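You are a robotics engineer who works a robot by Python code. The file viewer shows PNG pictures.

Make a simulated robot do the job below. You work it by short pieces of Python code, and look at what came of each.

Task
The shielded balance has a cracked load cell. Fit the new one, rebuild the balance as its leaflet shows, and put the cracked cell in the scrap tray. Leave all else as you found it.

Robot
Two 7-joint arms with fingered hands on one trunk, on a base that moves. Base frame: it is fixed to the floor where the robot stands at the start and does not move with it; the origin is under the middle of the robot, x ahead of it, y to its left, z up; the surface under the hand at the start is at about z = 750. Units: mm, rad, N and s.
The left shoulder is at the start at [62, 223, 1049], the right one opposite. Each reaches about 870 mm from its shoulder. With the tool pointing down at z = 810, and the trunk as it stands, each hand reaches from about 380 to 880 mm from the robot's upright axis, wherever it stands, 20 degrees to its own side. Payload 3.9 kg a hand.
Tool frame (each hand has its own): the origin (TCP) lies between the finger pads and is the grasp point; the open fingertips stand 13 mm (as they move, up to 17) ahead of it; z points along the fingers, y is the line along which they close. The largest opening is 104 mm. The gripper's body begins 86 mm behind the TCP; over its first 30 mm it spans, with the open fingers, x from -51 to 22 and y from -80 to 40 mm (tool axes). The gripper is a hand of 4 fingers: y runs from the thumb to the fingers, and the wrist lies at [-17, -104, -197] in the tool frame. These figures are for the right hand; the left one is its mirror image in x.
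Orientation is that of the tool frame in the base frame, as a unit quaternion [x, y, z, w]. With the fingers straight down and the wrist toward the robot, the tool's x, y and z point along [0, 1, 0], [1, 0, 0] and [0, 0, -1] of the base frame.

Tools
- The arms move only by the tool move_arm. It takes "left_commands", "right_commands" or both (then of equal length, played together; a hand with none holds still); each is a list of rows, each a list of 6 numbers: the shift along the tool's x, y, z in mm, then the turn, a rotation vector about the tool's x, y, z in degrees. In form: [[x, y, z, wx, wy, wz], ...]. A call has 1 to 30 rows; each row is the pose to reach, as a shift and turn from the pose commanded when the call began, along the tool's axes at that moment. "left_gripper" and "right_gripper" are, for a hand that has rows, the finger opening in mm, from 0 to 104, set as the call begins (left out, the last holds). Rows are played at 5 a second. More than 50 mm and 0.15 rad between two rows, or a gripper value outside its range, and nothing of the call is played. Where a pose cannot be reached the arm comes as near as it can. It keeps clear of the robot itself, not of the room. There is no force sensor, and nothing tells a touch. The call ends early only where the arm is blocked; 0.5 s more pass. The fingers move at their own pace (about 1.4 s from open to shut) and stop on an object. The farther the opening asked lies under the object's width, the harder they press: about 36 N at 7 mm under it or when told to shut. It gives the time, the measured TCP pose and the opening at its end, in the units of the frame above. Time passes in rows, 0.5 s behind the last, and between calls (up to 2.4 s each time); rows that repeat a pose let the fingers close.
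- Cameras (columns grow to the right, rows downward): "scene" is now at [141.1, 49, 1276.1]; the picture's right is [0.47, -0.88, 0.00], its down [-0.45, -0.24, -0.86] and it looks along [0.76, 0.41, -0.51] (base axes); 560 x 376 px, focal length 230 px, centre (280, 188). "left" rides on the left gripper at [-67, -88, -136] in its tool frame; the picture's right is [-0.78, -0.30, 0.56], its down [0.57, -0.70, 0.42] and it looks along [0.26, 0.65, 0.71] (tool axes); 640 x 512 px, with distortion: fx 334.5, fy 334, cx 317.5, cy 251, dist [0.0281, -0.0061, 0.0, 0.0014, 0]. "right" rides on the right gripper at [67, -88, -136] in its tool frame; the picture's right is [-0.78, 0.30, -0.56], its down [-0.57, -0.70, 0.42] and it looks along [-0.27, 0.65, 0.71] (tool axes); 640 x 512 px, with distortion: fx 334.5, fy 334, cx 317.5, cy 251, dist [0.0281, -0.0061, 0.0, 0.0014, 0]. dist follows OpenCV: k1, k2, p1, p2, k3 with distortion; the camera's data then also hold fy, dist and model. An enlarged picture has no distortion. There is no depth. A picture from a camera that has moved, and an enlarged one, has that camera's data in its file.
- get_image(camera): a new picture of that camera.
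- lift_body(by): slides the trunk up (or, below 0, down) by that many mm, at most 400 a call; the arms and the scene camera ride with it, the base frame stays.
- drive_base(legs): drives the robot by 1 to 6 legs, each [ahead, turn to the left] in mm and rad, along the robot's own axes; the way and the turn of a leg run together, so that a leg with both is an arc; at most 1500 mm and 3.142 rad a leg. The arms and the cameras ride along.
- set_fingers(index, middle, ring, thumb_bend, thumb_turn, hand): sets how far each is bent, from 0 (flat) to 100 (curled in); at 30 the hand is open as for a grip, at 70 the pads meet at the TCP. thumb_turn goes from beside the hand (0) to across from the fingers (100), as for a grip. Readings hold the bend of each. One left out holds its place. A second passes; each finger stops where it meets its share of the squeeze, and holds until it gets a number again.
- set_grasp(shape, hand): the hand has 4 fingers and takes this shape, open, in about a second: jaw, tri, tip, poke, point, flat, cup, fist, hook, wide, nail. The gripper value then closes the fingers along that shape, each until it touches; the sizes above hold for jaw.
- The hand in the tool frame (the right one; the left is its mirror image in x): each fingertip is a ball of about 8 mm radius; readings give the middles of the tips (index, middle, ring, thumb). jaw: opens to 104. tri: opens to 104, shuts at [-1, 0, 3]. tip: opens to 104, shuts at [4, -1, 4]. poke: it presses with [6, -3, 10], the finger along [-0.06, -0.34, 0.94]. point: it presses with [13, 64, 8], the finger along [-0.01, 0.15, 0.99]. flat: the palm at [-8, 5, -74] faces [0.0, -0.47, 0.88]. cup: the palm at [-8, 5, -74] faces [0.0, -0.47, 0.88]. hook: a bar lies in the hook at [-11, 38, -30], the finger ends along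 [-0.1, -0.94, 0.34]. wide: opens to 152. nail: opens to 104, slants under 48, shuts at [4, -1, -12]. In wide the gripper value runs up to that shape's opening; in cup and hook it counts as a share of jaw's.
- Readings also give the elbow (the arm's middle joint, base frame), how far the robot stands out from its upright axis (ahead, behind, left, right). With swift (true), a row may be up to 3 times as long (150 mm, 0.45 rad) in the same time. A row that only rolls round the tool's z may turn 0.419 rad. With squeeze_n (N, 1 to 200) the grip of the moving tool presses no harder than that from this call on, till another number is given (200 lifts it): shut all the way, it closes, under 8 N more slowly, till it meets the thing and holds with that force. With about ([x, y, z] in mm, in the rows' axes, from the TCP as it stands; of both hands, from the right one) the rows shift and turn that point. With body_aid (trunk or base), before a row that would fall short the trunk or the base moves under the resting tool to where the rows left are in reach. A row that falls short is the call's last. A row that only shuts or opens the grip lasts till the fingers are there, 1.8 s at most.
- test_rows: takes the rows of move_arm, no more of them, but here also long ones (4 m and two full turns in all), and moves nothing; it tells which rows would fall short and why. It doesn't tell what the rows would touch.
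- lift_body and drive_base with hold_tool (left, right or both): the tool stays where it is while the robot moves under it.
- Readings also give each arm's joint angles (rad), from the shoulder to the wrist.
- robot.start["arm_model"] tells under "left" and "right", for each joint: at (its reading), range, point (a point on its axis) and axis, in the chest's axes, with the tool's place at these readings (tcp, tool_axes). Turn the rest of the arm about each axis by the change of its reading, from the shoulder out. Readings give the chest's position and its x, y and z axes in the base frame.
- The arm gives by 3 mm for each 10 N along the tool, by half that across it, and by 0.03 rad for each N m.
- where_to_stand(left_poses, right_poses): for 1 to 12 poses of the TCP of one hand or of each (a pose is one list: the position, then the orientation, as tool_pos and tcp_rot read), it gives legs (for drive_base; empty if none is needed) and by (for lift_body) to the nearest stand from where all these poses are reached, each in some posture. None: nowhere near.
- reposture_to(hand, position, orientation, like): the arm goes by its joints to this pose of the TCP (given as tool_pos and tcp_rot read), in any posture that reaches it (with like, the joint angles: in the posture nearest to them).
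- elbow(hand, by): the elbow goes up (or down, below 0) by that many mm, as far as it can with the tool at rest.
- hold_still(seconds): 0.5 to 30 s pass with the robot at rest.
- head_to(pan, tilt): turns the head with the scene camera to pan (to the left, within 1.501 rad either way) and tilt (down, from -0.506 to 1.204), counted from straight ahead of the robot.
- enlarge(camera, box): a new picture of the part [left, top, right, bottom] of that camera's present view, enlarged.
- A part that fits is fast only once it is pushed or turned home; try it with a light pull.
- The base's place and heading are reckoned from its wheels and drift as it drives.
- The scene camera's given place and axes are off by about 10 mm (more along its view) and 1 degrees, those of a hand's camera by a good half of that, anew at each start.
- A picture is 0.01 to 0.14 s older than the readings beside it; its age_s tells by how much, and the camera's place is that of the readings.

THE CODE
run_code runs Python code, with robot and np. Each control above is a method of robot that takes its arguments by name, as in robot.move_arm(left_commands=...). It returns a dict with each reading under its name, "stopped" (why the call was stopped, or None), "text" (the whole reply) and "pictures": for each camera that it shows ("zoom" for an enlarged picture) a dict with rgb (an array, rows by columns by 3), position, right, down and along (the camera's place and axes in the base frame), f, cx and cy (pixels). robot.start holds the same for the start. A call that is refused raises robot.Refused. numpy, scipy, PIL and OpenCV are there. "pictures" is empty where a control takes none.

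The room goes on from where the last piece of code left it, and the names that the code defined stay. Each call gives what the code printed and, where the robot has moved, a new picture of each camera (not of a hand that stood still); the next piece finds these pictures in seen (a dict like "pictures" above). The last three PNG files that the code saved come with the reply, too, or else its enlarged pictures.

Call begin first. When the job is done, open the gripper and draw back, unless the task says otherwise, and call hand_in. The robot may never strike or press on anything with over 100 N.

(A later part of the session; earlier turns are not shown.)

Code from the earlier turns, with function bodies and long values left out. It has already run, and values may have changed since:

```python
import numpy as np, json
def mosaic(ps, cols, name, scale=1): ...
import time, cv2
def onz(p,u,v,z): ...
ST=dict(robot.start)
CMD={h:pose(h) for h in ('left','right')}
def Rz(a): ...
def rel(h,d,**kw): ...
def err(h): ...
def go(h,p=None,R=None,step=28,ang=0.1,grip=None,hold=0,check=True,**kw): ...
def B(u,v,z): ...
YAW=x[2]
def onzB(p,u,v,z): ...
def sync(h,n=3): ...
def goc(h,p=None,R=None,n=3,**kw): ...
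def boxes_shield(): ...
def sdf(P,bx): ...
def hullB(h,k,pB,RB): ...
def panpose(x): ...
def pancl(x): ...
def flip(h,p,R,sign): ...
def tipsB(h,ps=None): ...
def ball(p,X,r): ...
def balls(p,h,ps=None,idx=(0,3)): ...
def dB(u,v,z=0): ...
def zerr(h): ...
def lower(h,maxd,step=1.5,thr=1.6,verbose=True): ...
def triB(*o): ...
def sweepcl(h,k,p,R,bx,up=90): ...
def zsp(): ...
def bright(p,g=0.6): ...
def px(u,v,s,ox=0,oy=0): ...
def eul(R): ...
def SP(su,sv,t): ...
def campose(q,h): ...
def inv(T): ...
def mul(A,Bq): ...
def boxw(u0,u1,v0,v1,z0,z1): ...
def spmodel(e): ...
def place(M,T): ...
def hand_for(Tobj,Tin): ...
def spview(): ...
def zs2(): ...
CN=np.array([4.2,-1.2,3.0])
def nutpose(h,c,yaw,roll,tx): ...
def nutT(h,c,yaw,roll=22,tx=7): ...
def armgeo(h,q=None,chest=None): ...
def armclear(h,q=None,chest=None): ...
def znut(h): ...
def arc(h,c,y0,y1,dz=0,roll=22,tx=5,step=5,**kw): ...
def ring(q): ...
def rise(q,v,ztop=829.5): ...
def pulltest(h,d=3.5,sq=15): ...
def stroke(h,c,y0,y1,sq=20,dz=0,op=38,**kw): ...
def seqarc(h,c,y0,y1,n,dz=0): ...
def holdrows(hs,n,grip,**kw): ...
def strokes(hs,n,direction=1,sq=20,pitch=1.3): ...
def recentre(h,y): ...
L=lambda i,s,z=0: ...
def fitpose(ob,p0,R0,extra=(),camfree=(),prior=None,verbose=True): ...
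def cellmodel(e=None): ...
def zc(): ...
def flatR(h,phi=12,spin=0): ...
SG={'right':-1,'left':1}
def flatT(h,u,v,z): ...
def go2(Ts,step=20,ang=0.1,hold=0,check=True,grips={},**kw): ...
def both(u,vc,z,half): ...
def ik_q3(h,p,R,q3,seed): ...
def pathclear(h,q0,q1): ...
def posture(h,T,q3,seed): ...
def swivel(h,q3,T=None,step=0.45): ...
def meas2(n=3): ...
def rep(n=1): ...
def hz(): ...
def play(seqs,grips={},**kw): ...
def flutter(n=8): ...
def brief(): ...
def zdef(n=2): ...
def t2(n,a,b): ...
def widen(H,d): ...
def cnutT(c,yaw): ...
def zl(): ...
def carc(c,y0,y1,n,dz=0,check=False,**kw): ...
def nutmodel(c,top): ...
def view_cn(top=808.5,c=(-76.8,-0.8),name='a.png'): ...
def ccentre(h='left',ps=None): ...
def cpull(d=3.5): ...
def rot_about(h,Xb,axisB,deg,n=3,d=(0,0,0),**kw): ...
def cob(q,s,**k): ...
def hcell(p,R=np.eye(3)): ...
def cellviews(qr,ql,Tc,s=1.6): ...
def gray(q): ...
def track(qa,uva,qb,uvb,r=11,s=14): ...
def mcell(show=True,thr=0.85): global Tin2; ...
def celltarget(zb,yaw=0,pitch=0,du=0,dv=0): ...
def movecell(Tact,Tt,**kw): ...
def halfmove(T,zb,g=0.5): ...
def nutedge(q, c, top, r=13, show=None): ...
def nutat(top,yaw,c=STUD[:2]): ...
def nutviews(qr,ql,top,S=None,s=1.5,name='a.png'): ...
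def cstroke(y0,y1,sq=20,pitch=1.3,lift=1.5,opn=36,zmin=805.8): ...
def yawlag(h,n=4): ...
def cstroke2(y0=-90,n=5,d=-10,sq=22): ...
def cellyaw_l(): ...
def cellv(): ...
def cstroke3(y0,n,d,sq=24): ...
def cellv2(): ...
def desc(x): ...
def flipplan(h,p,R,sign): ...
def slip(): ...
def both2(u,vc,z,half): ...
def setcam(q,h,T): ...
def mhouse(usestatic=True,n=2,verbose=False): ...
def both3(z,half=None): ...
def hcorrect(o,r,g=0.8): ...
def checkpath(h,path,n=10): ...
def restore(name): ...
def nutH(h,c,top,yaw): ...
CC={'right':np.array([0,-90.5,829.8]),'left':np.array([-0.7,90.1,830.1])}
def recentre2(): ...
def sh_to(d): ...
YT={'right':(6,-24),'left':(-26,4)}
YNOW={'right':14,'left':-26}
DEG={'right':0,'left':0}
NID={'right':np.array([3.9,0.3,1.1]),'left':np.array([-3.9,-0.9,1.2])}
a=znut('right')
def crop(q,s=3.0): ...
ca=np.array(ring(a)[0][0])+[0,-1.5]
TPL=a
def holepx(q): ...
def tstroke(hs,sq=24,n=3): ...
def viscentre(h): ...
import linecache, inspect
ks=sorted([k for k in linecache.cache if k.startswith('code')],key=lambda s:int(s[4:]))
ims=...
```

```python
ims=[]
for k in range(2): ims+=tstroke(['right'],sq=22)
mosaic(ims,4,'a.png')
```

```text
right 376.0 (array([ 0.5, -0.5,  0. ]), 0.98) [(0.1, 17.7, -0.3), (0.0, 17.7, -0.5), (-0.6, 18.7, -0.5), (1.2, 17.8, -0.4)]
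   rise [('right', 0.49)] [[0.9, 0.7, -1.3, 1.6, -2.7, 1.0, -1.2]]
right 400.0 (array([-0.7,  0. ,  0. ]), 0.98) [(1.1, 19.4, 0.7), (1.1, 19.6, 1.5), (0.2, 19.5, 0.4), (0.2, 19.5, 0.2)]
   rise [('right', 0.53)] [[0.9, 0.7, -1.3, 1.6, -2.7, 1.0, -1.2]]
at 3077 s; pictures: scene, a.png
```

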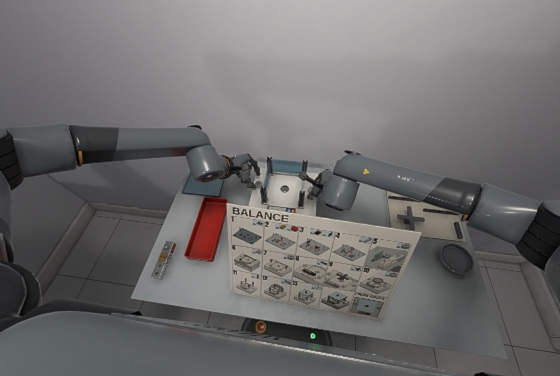

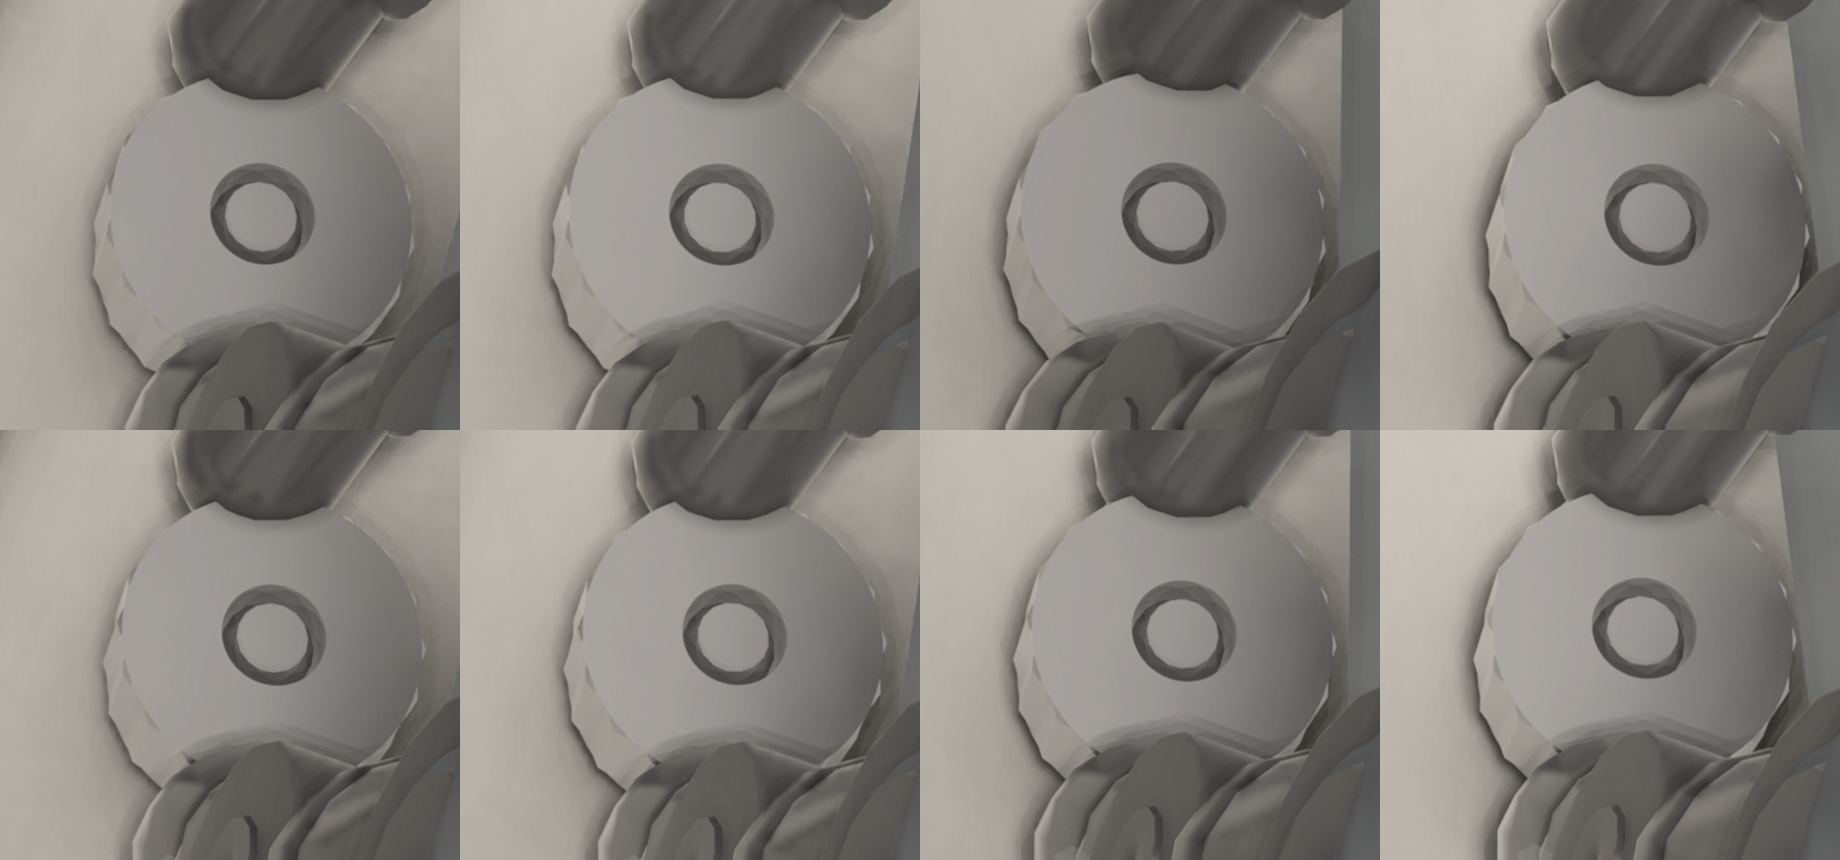

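```python
prev=ims
ims=[]
for k in range(2): ims+=tstroke(['right'],sq=24)
mosaic(ims,4,'a.png')
def unwrap(im):
    q={'rgb':im};r_=ring(q);c=r_[0][0]
    g=cv2.cvtColor(im,cv2.COLOR_RGB2GRAY)
    th=np.radians(np.arange(100,260,0.25));rr=np.arange(120,190,1.)
    X=(c[0]+np.outer(rr,np.cos(th))).astype(np.float32);Y=(c[1]+np.outer(rr,np.sin(th))).astype(np.float32)
    o=cv2.remap(g,X,Y,cv2.INTER_CUBIC);return cv2.cvtColor(cv2.normalize(o,None,0,255,cv2.NORM_MINMAX),cv2.COLOR_GRAY2RGB)
try:
    U=[unwrap(i) for i in prev+ims]
    out=np.hstack([np.vstack(U[:8]),np.vstack(U[8:])]);cv2.imwrite('b.png',cv2.resize(out,None,fx=1.5,fy=1.5))
except Exception as e: print(e)
```

```text
right 424.0 (array([-0.4,  0.6,  0. ]), 0.98) [(1.7, 16.9, 1.2), (2.8, 16.8, 0.5), (3.0, 16.4, 0.3), (3.0, 16.2, 0.3)]
   rise [('right', 0.44)] [[0.9, 0.7, -1.3, 1.6, -2.7, 1.0, -1.2]]
right 432.0 (array([-0.5, -0. ,  0. ]), 0.98) [(0.1, 16.5, 0.6), (0.7, 15.6, 0.6), (0.8, 15.6, 0.6), (0.7, 15.6, 0.6)]
   rise [('right', 0.53)] [[0.9, 0.8, -1.4, 1.6, -2.5, 0.7, -1.5]]
at 3100 s; pictures: scene, right, a.png, b.png
```

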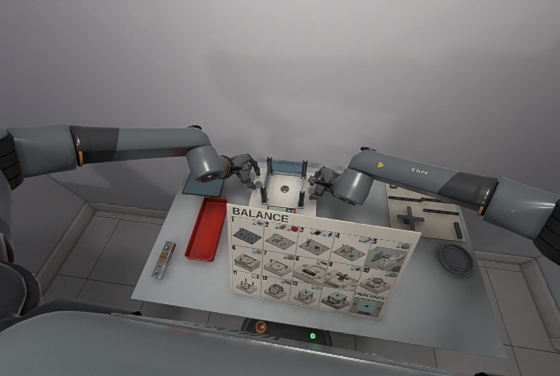

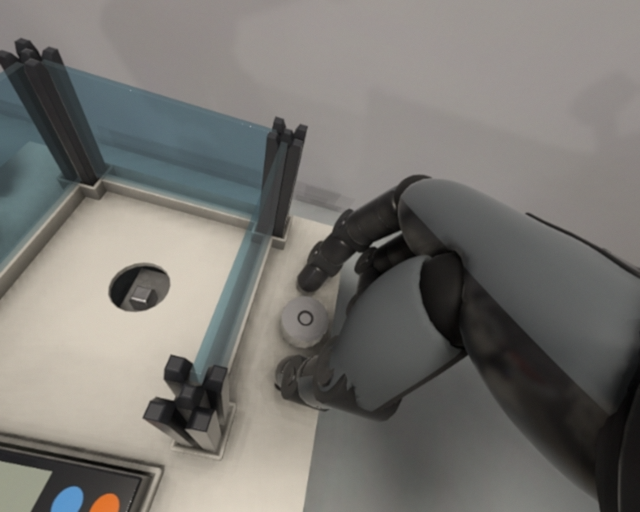

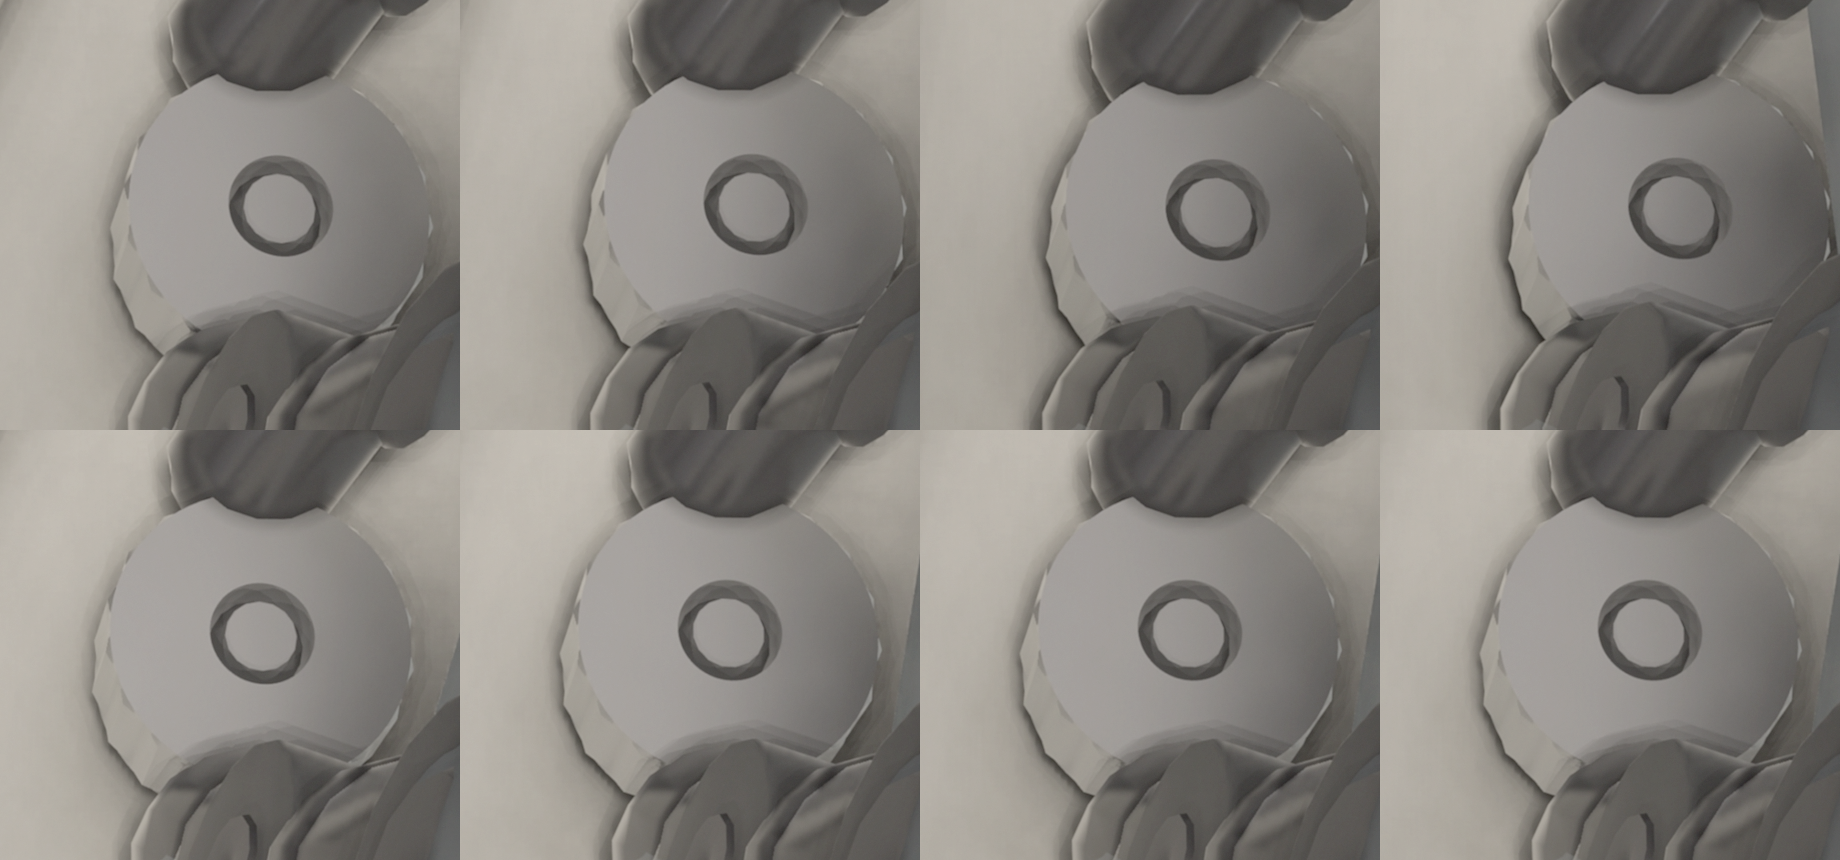

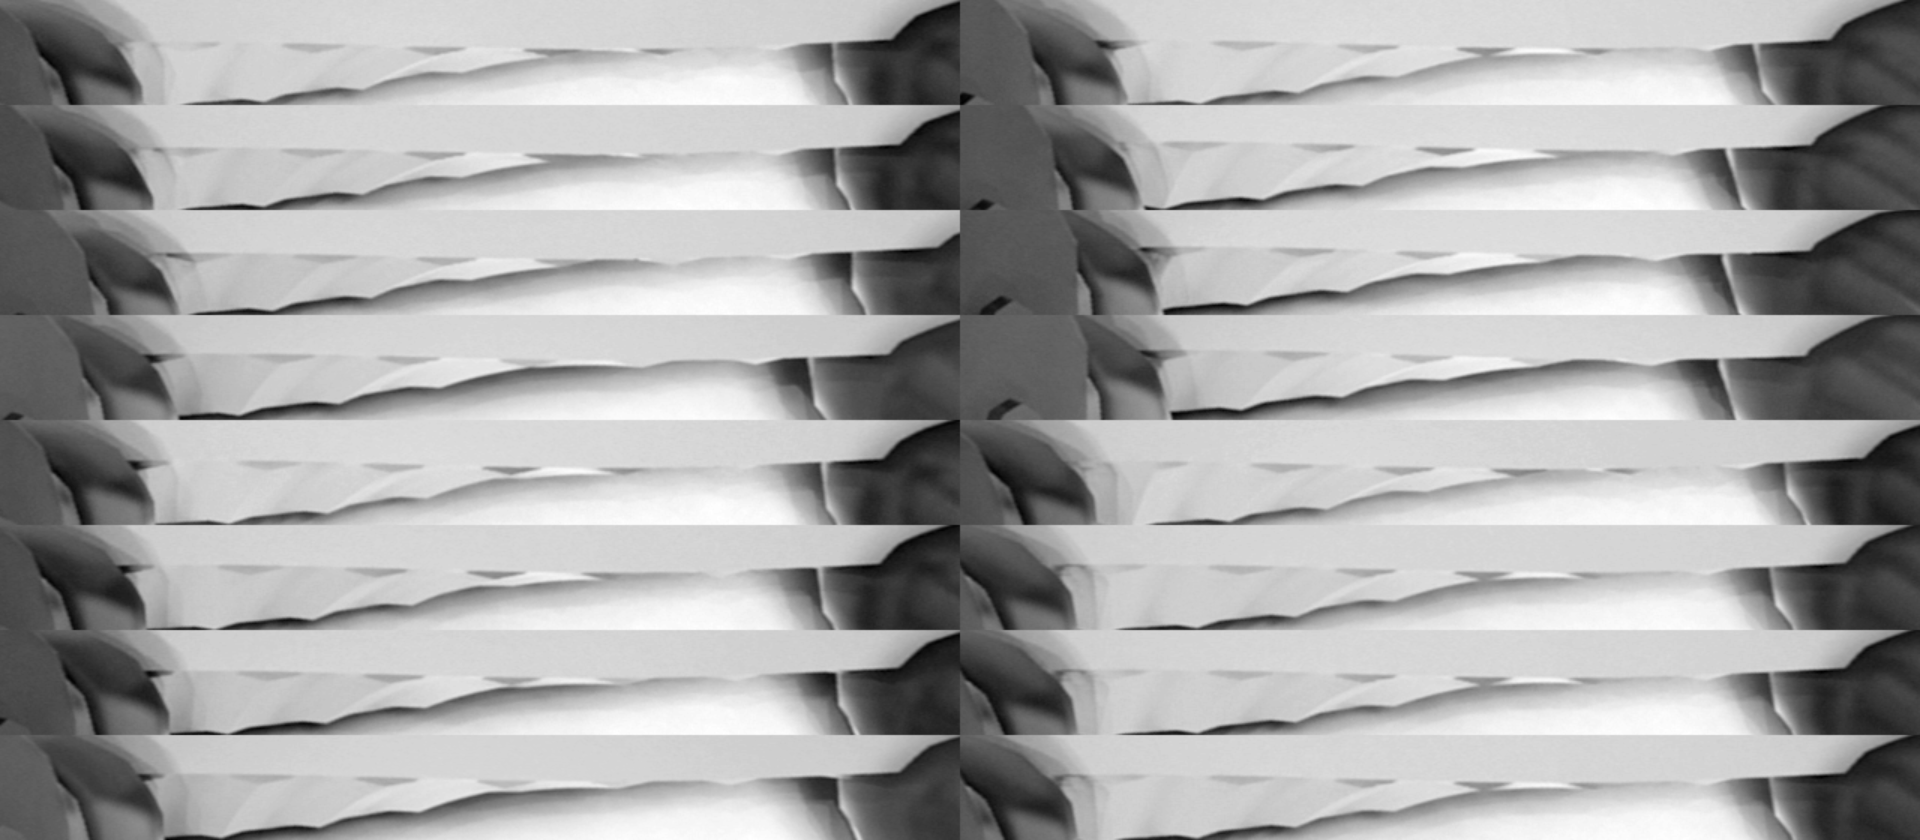

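```python
def polar(q,z=830.):
    uv,sc=holepx(q);r_=ring(q)
    c=onzB(q,*(r_[0][0] if r_ else uv),z)
    th=np.radians(np.arange(0,360,0.25));rr=np.arange(9,16,0.07)
    P=np.stack([c[0]+np.outer(rr,np.cos(th)),c[1]+np.outer(rr,np.sin(th)),np.full((len(rr),len(th)),z)],-1).reshape(-1,3)
    W=np.array([B(*p) for p in P[::1]]) if False else (P*[1,1,0])@Rz(YAW).T+np.array(B(0,0,z))
    d=W-np.array(q['position']);x=d@np.array(q['right']);y=d@np.array(q['down']);w=d@np.array(q['along'])
    X=(q['cx']+q['f']*x/w).reshape(len(rr),-1).astype(np.float32);Y=(q['cy']+q['f']*y/w).reshape(len(rr),-1).astype(np.float32)
    o=cv2.remap(cv2.cvtColor(q['rgb'],cv2.COLOR_RGB2GRAY),X,Y,cv2.INTER_CUBIC).astype(float)
    o=np.clip((o-np.percentile(o,25))/(np.percentile(o,99)-np.percentile(o,25))*255,0,255).astype(np.uint8)
    return cv2.cvtColor(o,cv2.COLOR_GRAY2RGB)
def fine(h,sq,y0=0,y1=-24,n=6):
    holdrows([h],2,38)
    go2({h:(CMD[h][0]+[0,0,max(0,CC[h][2]+4.5-(CMD[h][0]+CMD[h][1]@(CN*[-SG[h],1,1]))[2])],CMD[h][1])},step=3,check=False)
    play({h:seqarc(h,CC[h]+[0,0,4.5],YNOW[h],y0,6)+[nutT(h,CC[h]+[0,0,4.5],y0,22,5)]});YNOW[h]=y0;sync(h,3)
    go2({h:nutT(h,CC[h]+[0,0,2],y0,22,5)},check=False,hold=1);print(viscentre(h))
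    go2({h:nutT(h,CC[h],y0,22,5)},check=False,hold=1)
    Q=[znut(h)];holdrows([h],5,5,squeeze_n=sq);Q.append(znut(h));log=[]
    for k in range(n):
        d=(y1-y0)/n;play({h:seqarc(h,CC[h],YNOW[h],YNOW[h]+d,1)+[nutT(h,CC[h],YNOW[h]+d,22,5)]});YNOW[h]+=d
        q=znut(h);Q.append(q);r_=ring(q);off=None if r_ is None else round((r_[0][0][0]-(360 if h=='right' else 234))/12,1);log.append((off,ST[h+'_width']))
        if (off is not None and abs(off)>3.5) or ST[h+'_width']<14: break
    holdrows([h],3,38);Q.append(znut(h));print(log,rise(Q[-1],0))
    return Q
Q=fine('right',24)
cv2.imwrite('a.png',np.vstack([polar(q) for q in Q]))
```

```text
(array([-0.1,  1.5,  0. ]), 0.98)
[(1.9, 19.3), (2.0, 19.5), (1.8, 19.2), (1.7, 18.7), (1.3, 18.8), (1.1, 18.7)] (np.float64(0.47277605733268047), array([ -1.7 , -90.33]))
at 3113 s; pictures: scene, right, a.png
```

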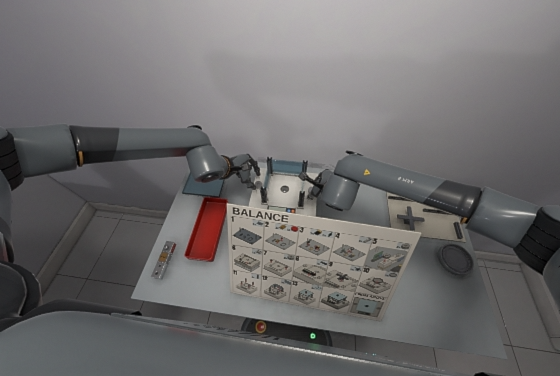

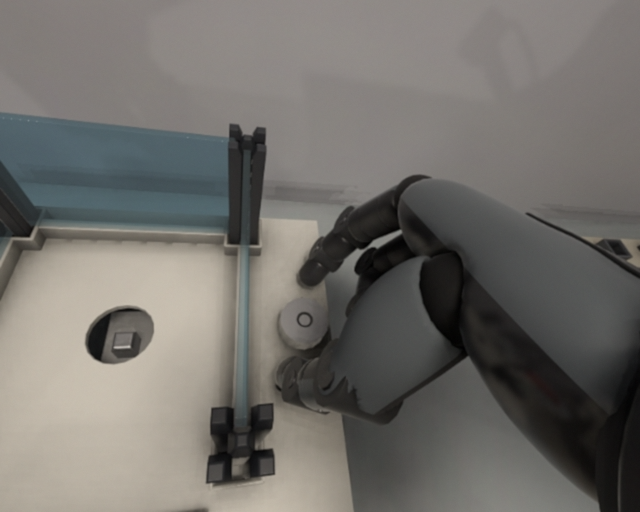

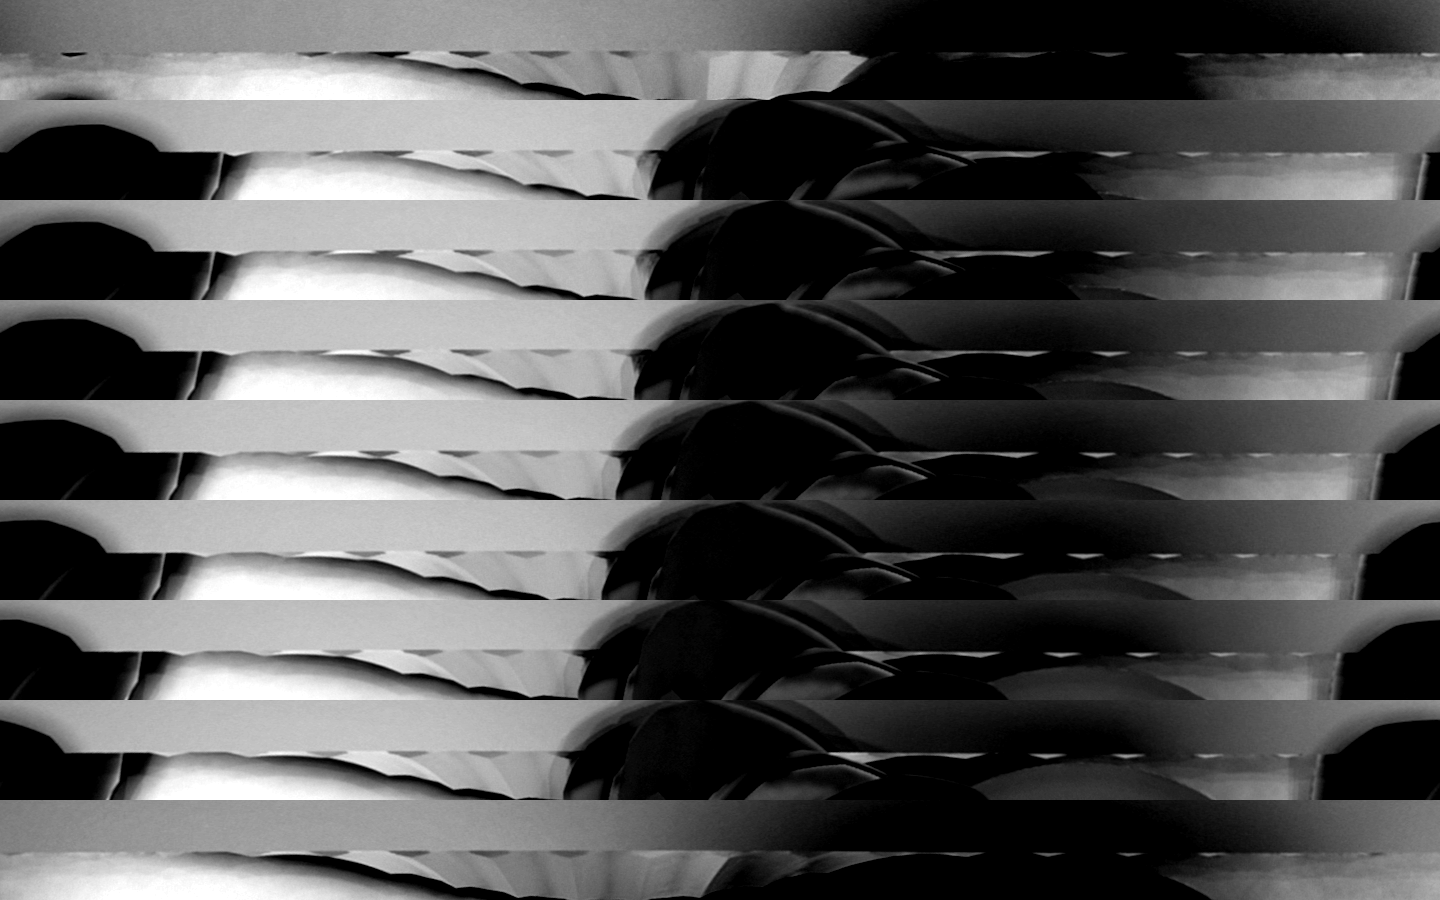

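```python
def phase(q):
    p=polar(q)[:,:,0].astype(float)
    return p
Q=fine('right',24)
cv2.imwrite('a.png',np.vstack([polar(q) for q in Q]))
Q=fine('right',24)
cv2.imwrite('b.png',np.vstack([polar(q) for q in Q]))
```

```text
(array([-0.4,  0.6,  0. ]), 0.98)
[(3.0, 15.9), (3.3, 15.6), (3.6, 15.6)] (np.float64(0.4794929767327858), array([  0.32, -89.42]))
(array([ 0.7, -0.1,  0. ]), 0.98)
[(0.9, 19.0), (1.4, 19.0), (0.9, 18.6), (-0.3, 18.4), (-0.7, 18.4), (-0.6, 18.4)] (np.float64(0.4726876338771717), array([ -0.79, -91.02]))
at 3139 s; pictures: scene, right, a.png, b.png
```

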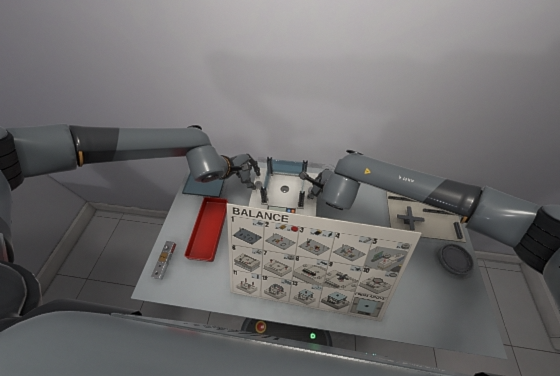

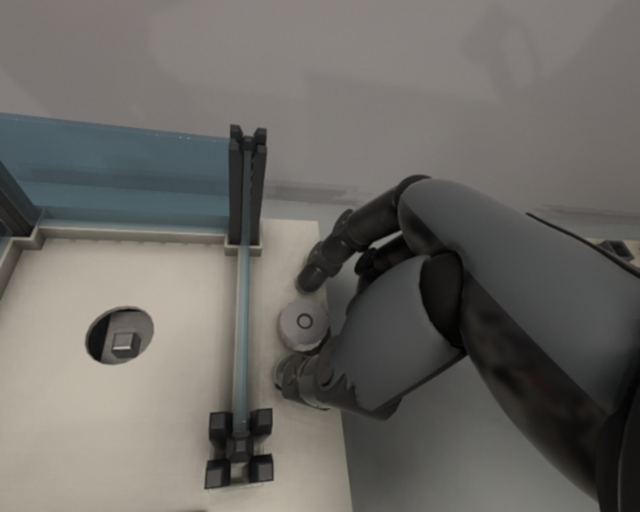

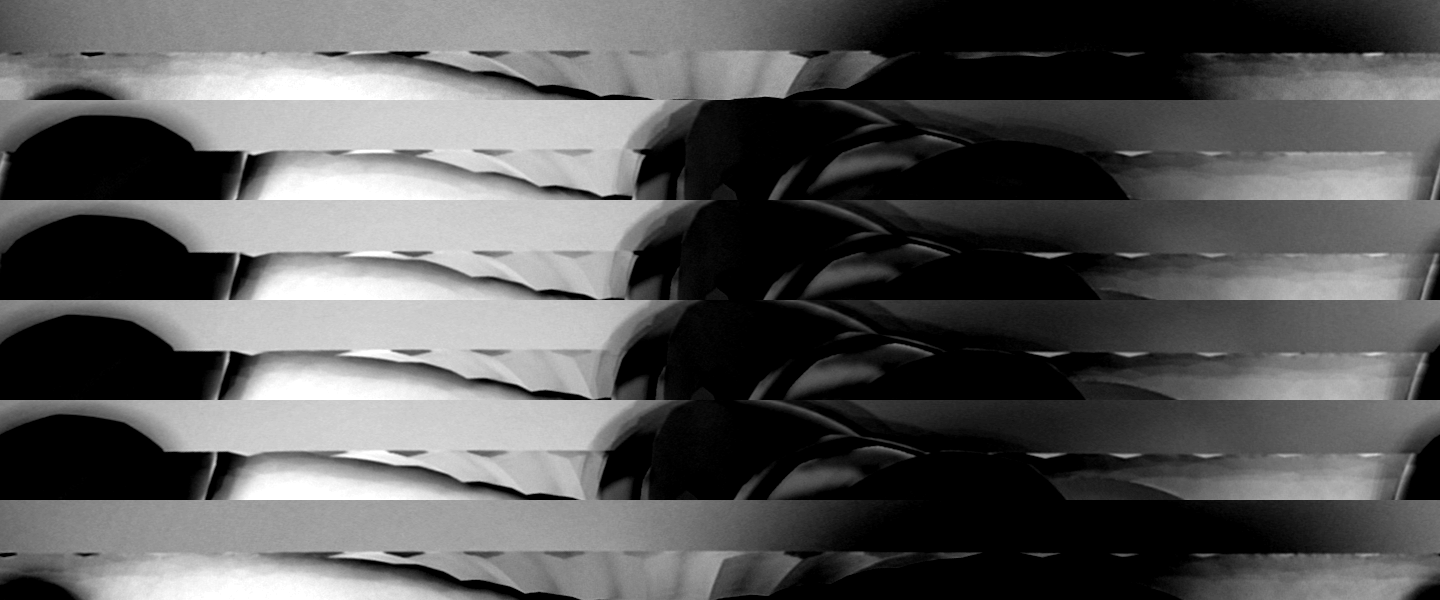

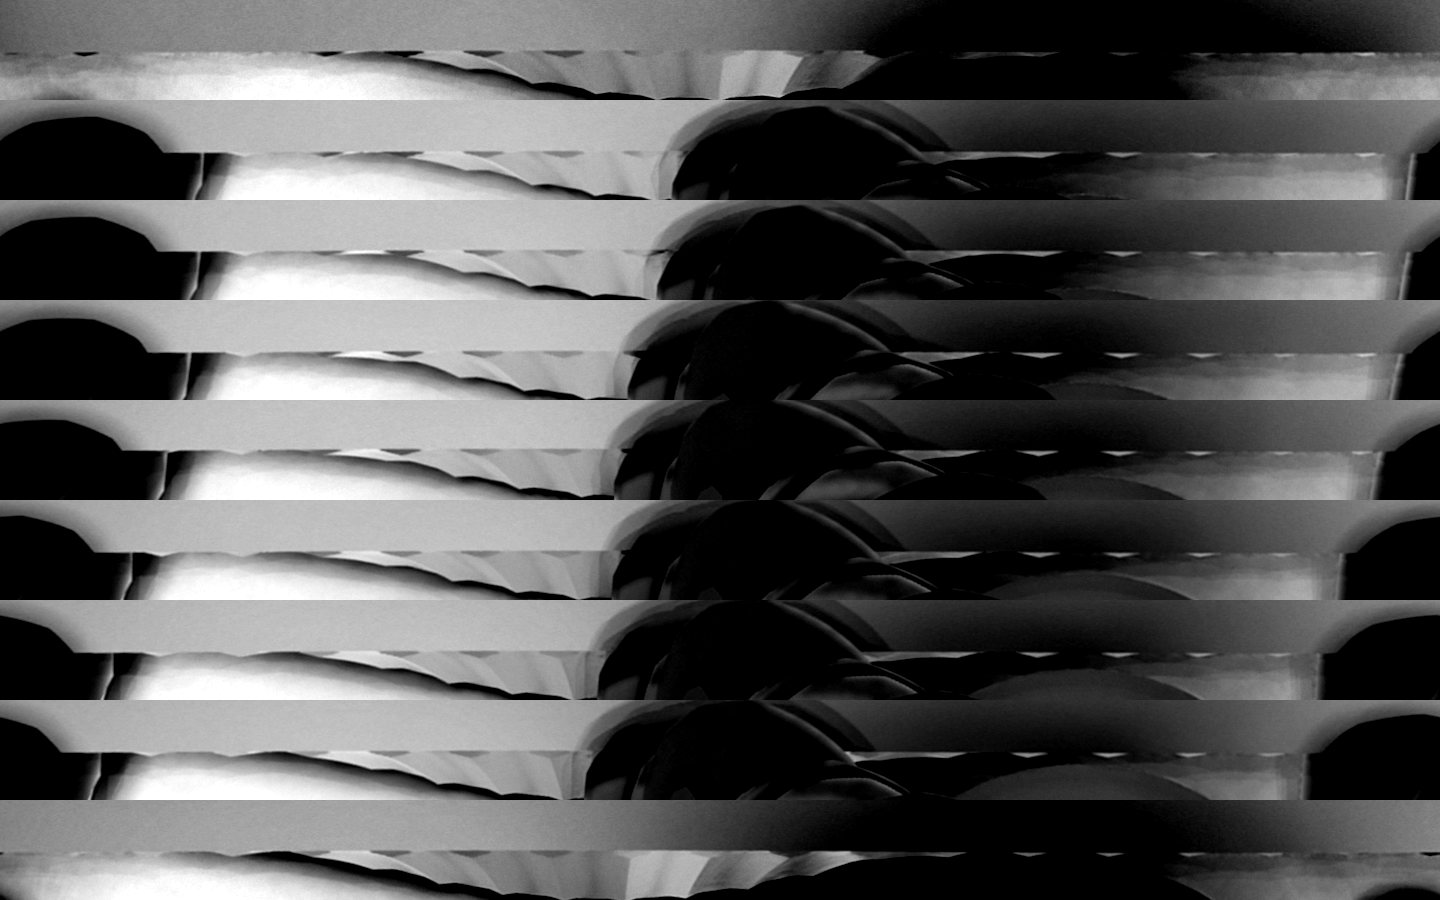

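```python
Q=fine('right',28)
cv2.imwrite('a.png',np.vstack([polar(q) for q in Q]))
print(YT,CC,YNOW,NID,np.round(ST['left_joint angles'],2))
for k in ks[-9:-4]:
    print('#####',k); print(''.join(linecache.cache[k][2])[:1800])
```

```text
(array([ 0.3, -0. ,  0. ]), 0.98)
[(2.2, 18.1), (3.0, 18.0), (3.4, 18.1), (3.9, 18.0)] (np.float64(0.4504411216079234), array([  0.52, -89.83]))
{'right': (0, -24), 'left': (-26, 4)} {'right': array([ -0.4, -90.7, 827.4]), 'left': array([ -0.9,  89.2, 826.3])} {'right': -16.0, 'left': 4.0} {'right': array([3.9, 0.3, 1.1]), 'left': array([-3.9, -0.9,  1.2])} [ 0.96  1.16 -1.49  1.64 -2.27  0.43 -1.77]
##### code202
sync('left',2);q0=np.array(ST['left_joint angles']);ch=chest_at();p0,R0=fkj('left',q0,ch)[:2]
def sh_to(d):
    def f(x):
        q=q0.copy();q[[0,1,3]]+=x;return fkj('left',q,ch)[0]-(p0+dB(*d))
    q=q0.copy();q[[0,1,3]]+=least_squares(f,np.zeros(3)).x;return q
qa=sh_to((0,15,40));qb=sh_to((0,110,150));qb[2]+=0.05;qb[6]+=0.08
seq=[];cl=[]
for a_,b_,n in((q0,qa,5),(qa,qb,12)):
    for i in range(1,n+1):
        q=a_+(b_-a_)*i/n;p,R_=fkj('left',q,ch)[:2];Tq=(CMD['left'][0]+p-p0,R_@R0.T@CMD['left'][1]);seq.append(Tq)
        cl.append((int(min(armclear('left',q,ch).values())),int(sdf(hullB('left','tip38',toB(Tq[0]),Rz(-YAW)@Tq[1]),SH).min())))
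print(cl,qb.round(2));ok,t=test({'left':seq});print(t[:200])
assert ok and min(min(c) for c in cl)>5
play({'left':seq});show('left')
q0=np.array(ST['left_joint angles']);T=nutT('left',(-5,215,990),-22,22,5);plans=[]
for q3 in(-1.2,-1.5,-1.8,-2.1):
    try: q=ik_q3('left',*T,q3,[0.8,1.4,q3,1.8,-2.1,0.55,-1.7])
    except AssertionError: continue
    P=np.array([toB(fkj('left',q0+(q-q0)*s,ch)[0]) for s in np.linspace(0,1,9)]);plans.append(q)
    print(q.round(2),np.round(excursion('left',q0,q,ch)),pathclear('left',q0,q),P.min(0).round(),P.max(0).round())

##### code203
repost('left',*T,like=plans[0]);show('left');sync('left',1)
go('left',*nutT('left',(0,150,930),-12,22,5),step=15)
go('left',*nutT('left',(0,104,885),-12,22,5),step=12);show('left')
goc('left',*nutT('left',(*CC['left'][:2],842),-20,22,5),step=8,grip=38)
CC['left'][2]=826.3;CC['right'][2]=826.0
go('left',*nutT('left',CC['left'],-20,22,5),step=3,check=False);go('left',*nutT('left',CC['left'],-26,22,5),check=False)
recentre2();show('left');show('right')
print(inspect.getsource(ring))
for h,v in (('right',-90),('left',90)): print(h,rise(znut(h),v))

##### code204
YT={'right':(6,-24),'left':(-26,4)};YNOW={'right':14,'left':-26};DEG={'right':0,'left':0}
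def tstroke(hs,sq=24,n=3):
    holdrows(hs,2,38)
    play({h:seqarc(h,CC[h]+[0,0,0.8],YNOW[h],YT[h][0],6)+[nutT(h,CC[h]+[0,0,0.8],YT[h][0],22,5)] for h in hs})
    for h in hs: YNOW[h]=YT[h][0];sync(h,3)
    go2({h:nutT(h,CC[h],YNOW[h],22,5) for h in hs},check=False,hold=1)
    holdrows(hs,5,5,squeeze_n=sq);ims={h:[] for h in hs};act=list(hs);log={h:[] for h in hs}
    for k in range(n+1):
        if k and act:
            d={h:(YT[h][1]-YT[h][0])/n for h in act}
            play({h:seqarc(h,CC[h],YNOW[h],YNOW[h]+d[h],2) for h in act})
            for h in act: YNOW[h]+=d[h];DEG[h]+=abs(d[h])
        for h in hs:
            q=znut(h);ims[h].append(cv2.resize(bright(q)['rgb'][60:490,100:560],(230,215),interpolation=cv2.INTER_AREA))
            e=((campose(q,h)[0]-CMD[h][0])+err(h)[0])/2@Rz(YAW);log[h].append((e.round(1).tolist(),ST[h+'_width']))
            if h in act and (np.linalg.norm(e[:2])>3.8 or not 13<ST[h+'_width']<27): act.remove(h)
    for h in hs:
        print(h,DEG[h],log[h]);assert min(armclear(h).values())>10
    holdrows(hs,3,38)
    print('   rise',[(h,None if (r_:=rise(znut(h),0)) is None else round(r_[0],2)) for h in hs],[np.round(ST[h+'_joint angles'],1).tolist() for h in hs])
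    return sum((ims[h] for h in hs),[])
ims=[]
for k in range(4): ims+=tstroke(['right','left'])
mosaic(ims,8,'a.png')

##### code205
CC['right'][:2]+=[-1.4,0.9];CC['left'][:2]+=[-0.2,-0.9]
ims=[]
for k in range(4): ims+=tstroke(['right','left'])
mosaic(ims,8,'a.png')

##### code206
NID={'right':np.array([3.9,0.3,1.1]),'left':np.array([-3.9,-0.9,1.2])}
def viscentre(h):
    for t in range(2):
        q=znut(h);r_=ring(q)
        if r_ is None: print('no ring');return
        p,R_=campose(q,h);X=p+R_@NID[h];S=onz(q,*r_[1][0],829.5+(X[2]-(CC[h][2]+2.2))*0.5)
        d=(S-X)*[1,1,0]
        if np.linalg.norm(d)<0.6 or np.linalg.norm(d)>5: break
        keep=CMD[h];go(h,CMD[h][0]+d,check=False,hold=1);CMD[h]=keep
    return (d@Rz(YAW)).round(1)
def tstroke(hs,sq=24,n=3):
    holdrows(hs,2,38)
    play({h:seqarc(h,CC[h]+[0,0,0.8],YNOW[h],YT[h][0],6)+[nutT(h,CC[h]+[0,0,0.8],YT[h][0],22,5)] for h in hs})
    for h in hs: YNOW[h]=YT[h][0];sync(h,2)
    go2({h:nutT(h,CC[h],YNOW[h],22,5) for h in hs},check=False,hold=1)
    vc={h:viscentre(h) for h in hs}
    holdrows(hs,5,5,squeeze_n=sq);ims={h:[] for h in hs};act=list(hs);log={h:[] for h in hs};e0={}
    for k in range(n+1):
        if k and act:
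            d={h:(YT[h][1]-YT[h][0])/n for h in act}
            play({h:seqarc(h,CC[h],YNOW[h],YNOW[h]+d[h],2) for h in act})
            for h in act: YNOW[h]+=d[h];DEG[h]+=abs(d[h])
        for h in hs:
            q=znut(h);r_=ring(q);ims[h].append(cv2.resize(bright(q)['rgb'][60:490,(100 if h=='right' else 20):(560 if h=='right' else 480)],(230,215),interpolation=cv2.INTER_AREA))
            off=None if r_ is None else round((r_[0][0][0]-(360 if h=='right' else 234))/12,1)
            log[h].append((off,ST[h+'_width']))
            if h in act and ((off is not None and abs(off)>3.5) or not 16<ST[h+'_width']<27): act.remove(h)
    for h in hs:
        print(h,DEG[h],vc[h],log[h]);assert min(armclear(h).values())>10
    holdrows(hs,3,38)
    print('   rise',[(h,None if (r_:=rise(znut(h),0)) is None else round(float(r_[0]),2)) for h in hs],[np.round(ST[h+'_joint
at 3151 s; pictures: scene, right, a.png
```

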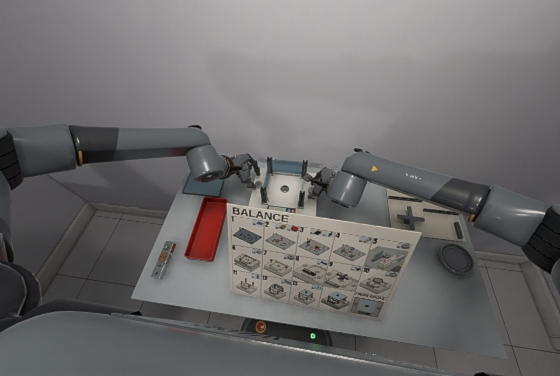

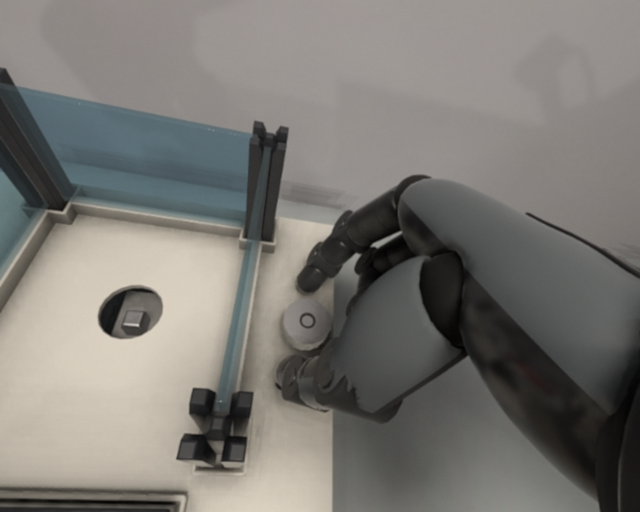

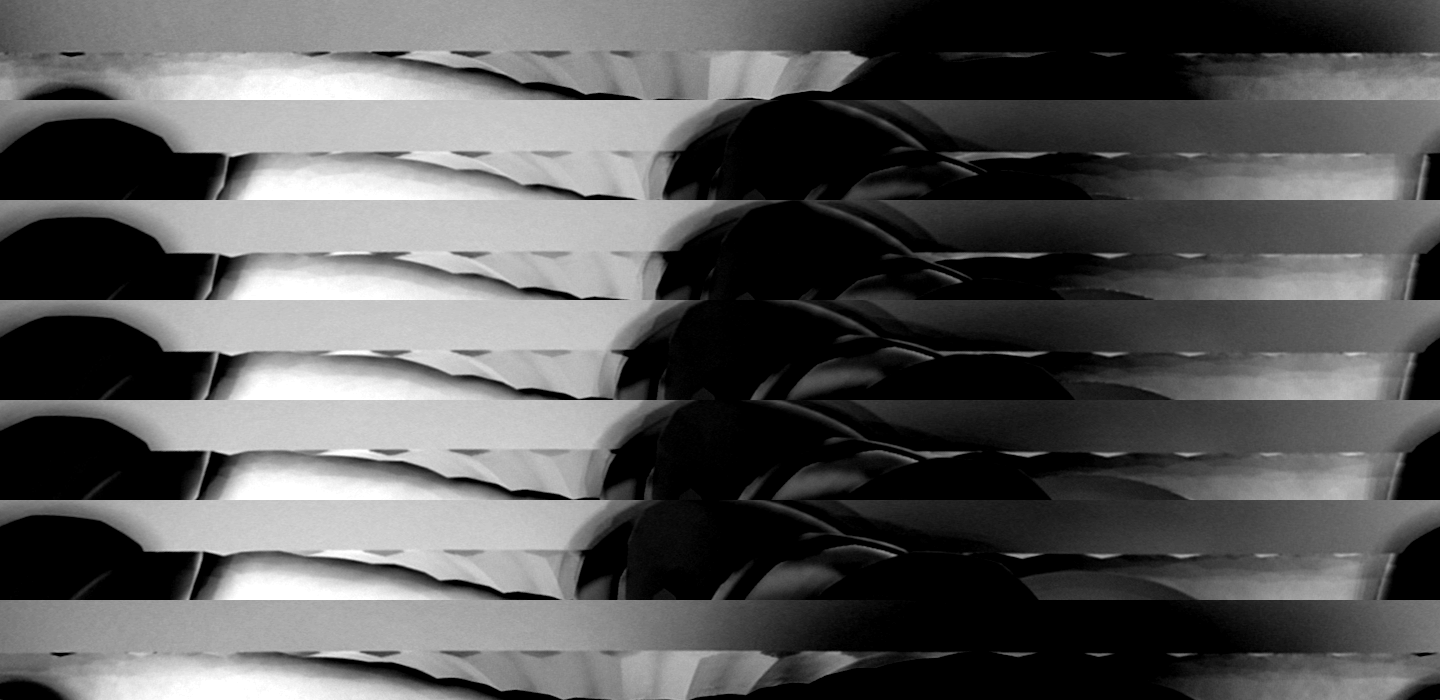

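```python
rel('right',(0,0,22),step=4,check=False);sync('right',2)
holepx_r=holepx
def holepx(q):
    r_=ring(q)
    if r_ is None: return np.array([320,256.]),0.
    return np.array(r_[0][0])+[0,-1.5],1.
CC['left']=np.array([-0.6,89.5,827.4])
sync('left',2)
goc('left',*nutT('left',CC['left']+[0,0,14],-20,22,5),step=6)
go('left',*nutT('left',CC['left']+[0,0,4.5],-20,22,5),step=3,check=False,hold=1);YNOW['left']=-20
print(tipsB('left')[[0,3]].round(1),np.round(ST['left_joint angles'],2),armclear('left'))
q=znut('left');print(ring(q));mosaic([bright(q)],1,'a.png')
```

```text
[[ 29.2  93.5 830.8]
 [-24.6  83.6 832.7]] [ 0.84  1.08 -1.34  1.7  -2.58  0.7  -1.36] {'wrist': np.float64(33.0), 'fore': np.float64(100.0), 'upper': np.float64(279.0), 'hand': np.float64(42.0), 'cam': np.float64(85.0)}
(((255.65985107421875, 284.4971008300781), (101.80712127685547, 112.55662536621094), 56.172298431396484), ((256.8000183105469, 286.9747009277344), (69.2774658203125, 76.76786804199219), 57.420963287353516))
at 3157 s; pictures: scene, right, left, a.png
```

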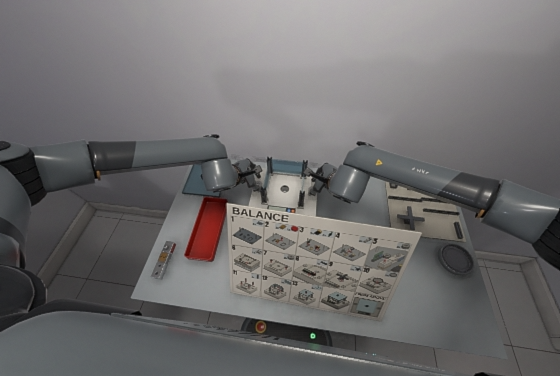

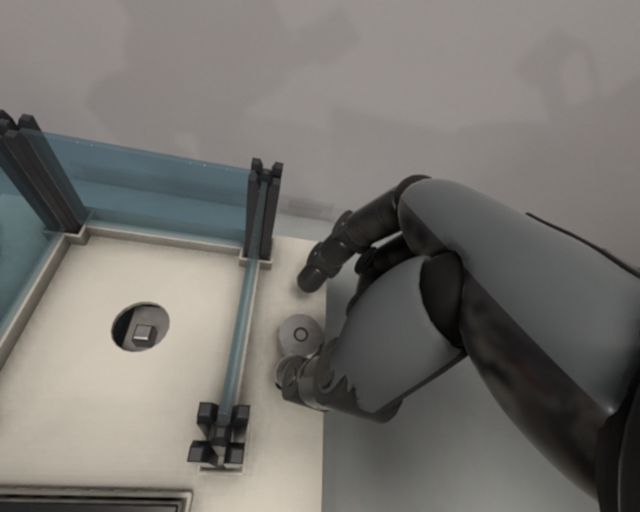

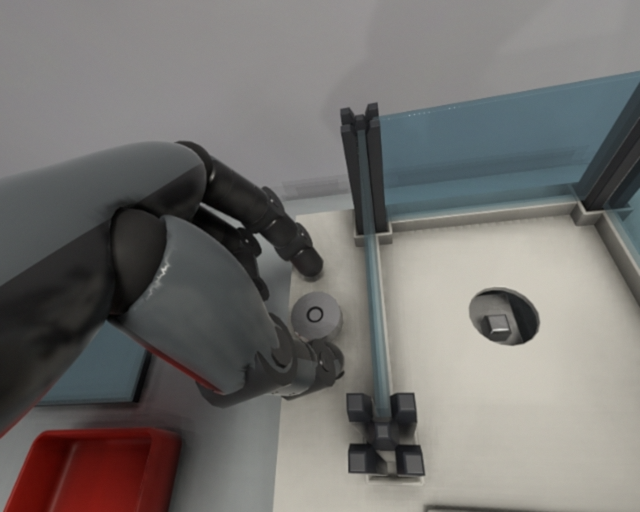

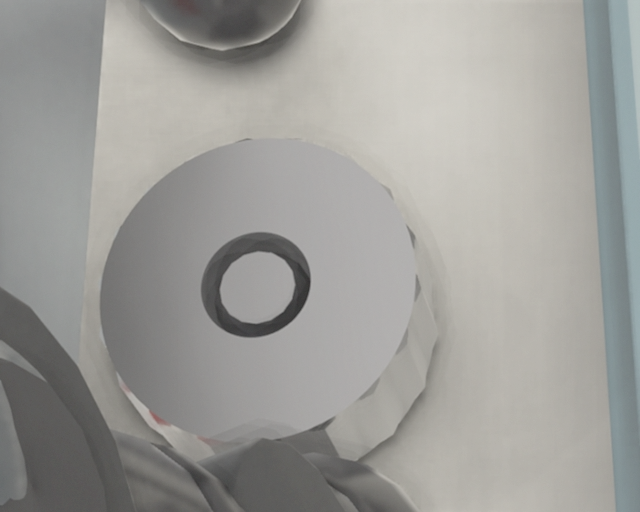

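```python
Q=fine('left',26,-24,0,6)
cv2.imwrite('a.png',np.vstack([polar(q) for q in Q]));print(np.round(ST['left_joint angles'],2),armclear('left'))
```

```text
(array([-0.4, -1. ,  0. ]), 1.0)
[(-1.8, 20.0), (-2.0, 20.0), (-2.9, 20.0), (-3.0, 20.0), (-2.5, 19.9), (-2.2, 19.9)] (np.float64(0.46783123986665487), array([ 0.21, 88.49]))
[ 1.02  1.09 -1.61  1.56 -2.23  0.32 -1.83] {'wrist': np.float64(69.0), 'fore': np.float64(136.0), 'upper': np.float64(283.0), 'hand': np.float64(77.0), 'cam': np.float64(75.0)}
at 3170 s; pictures: scene, left, a.png
```

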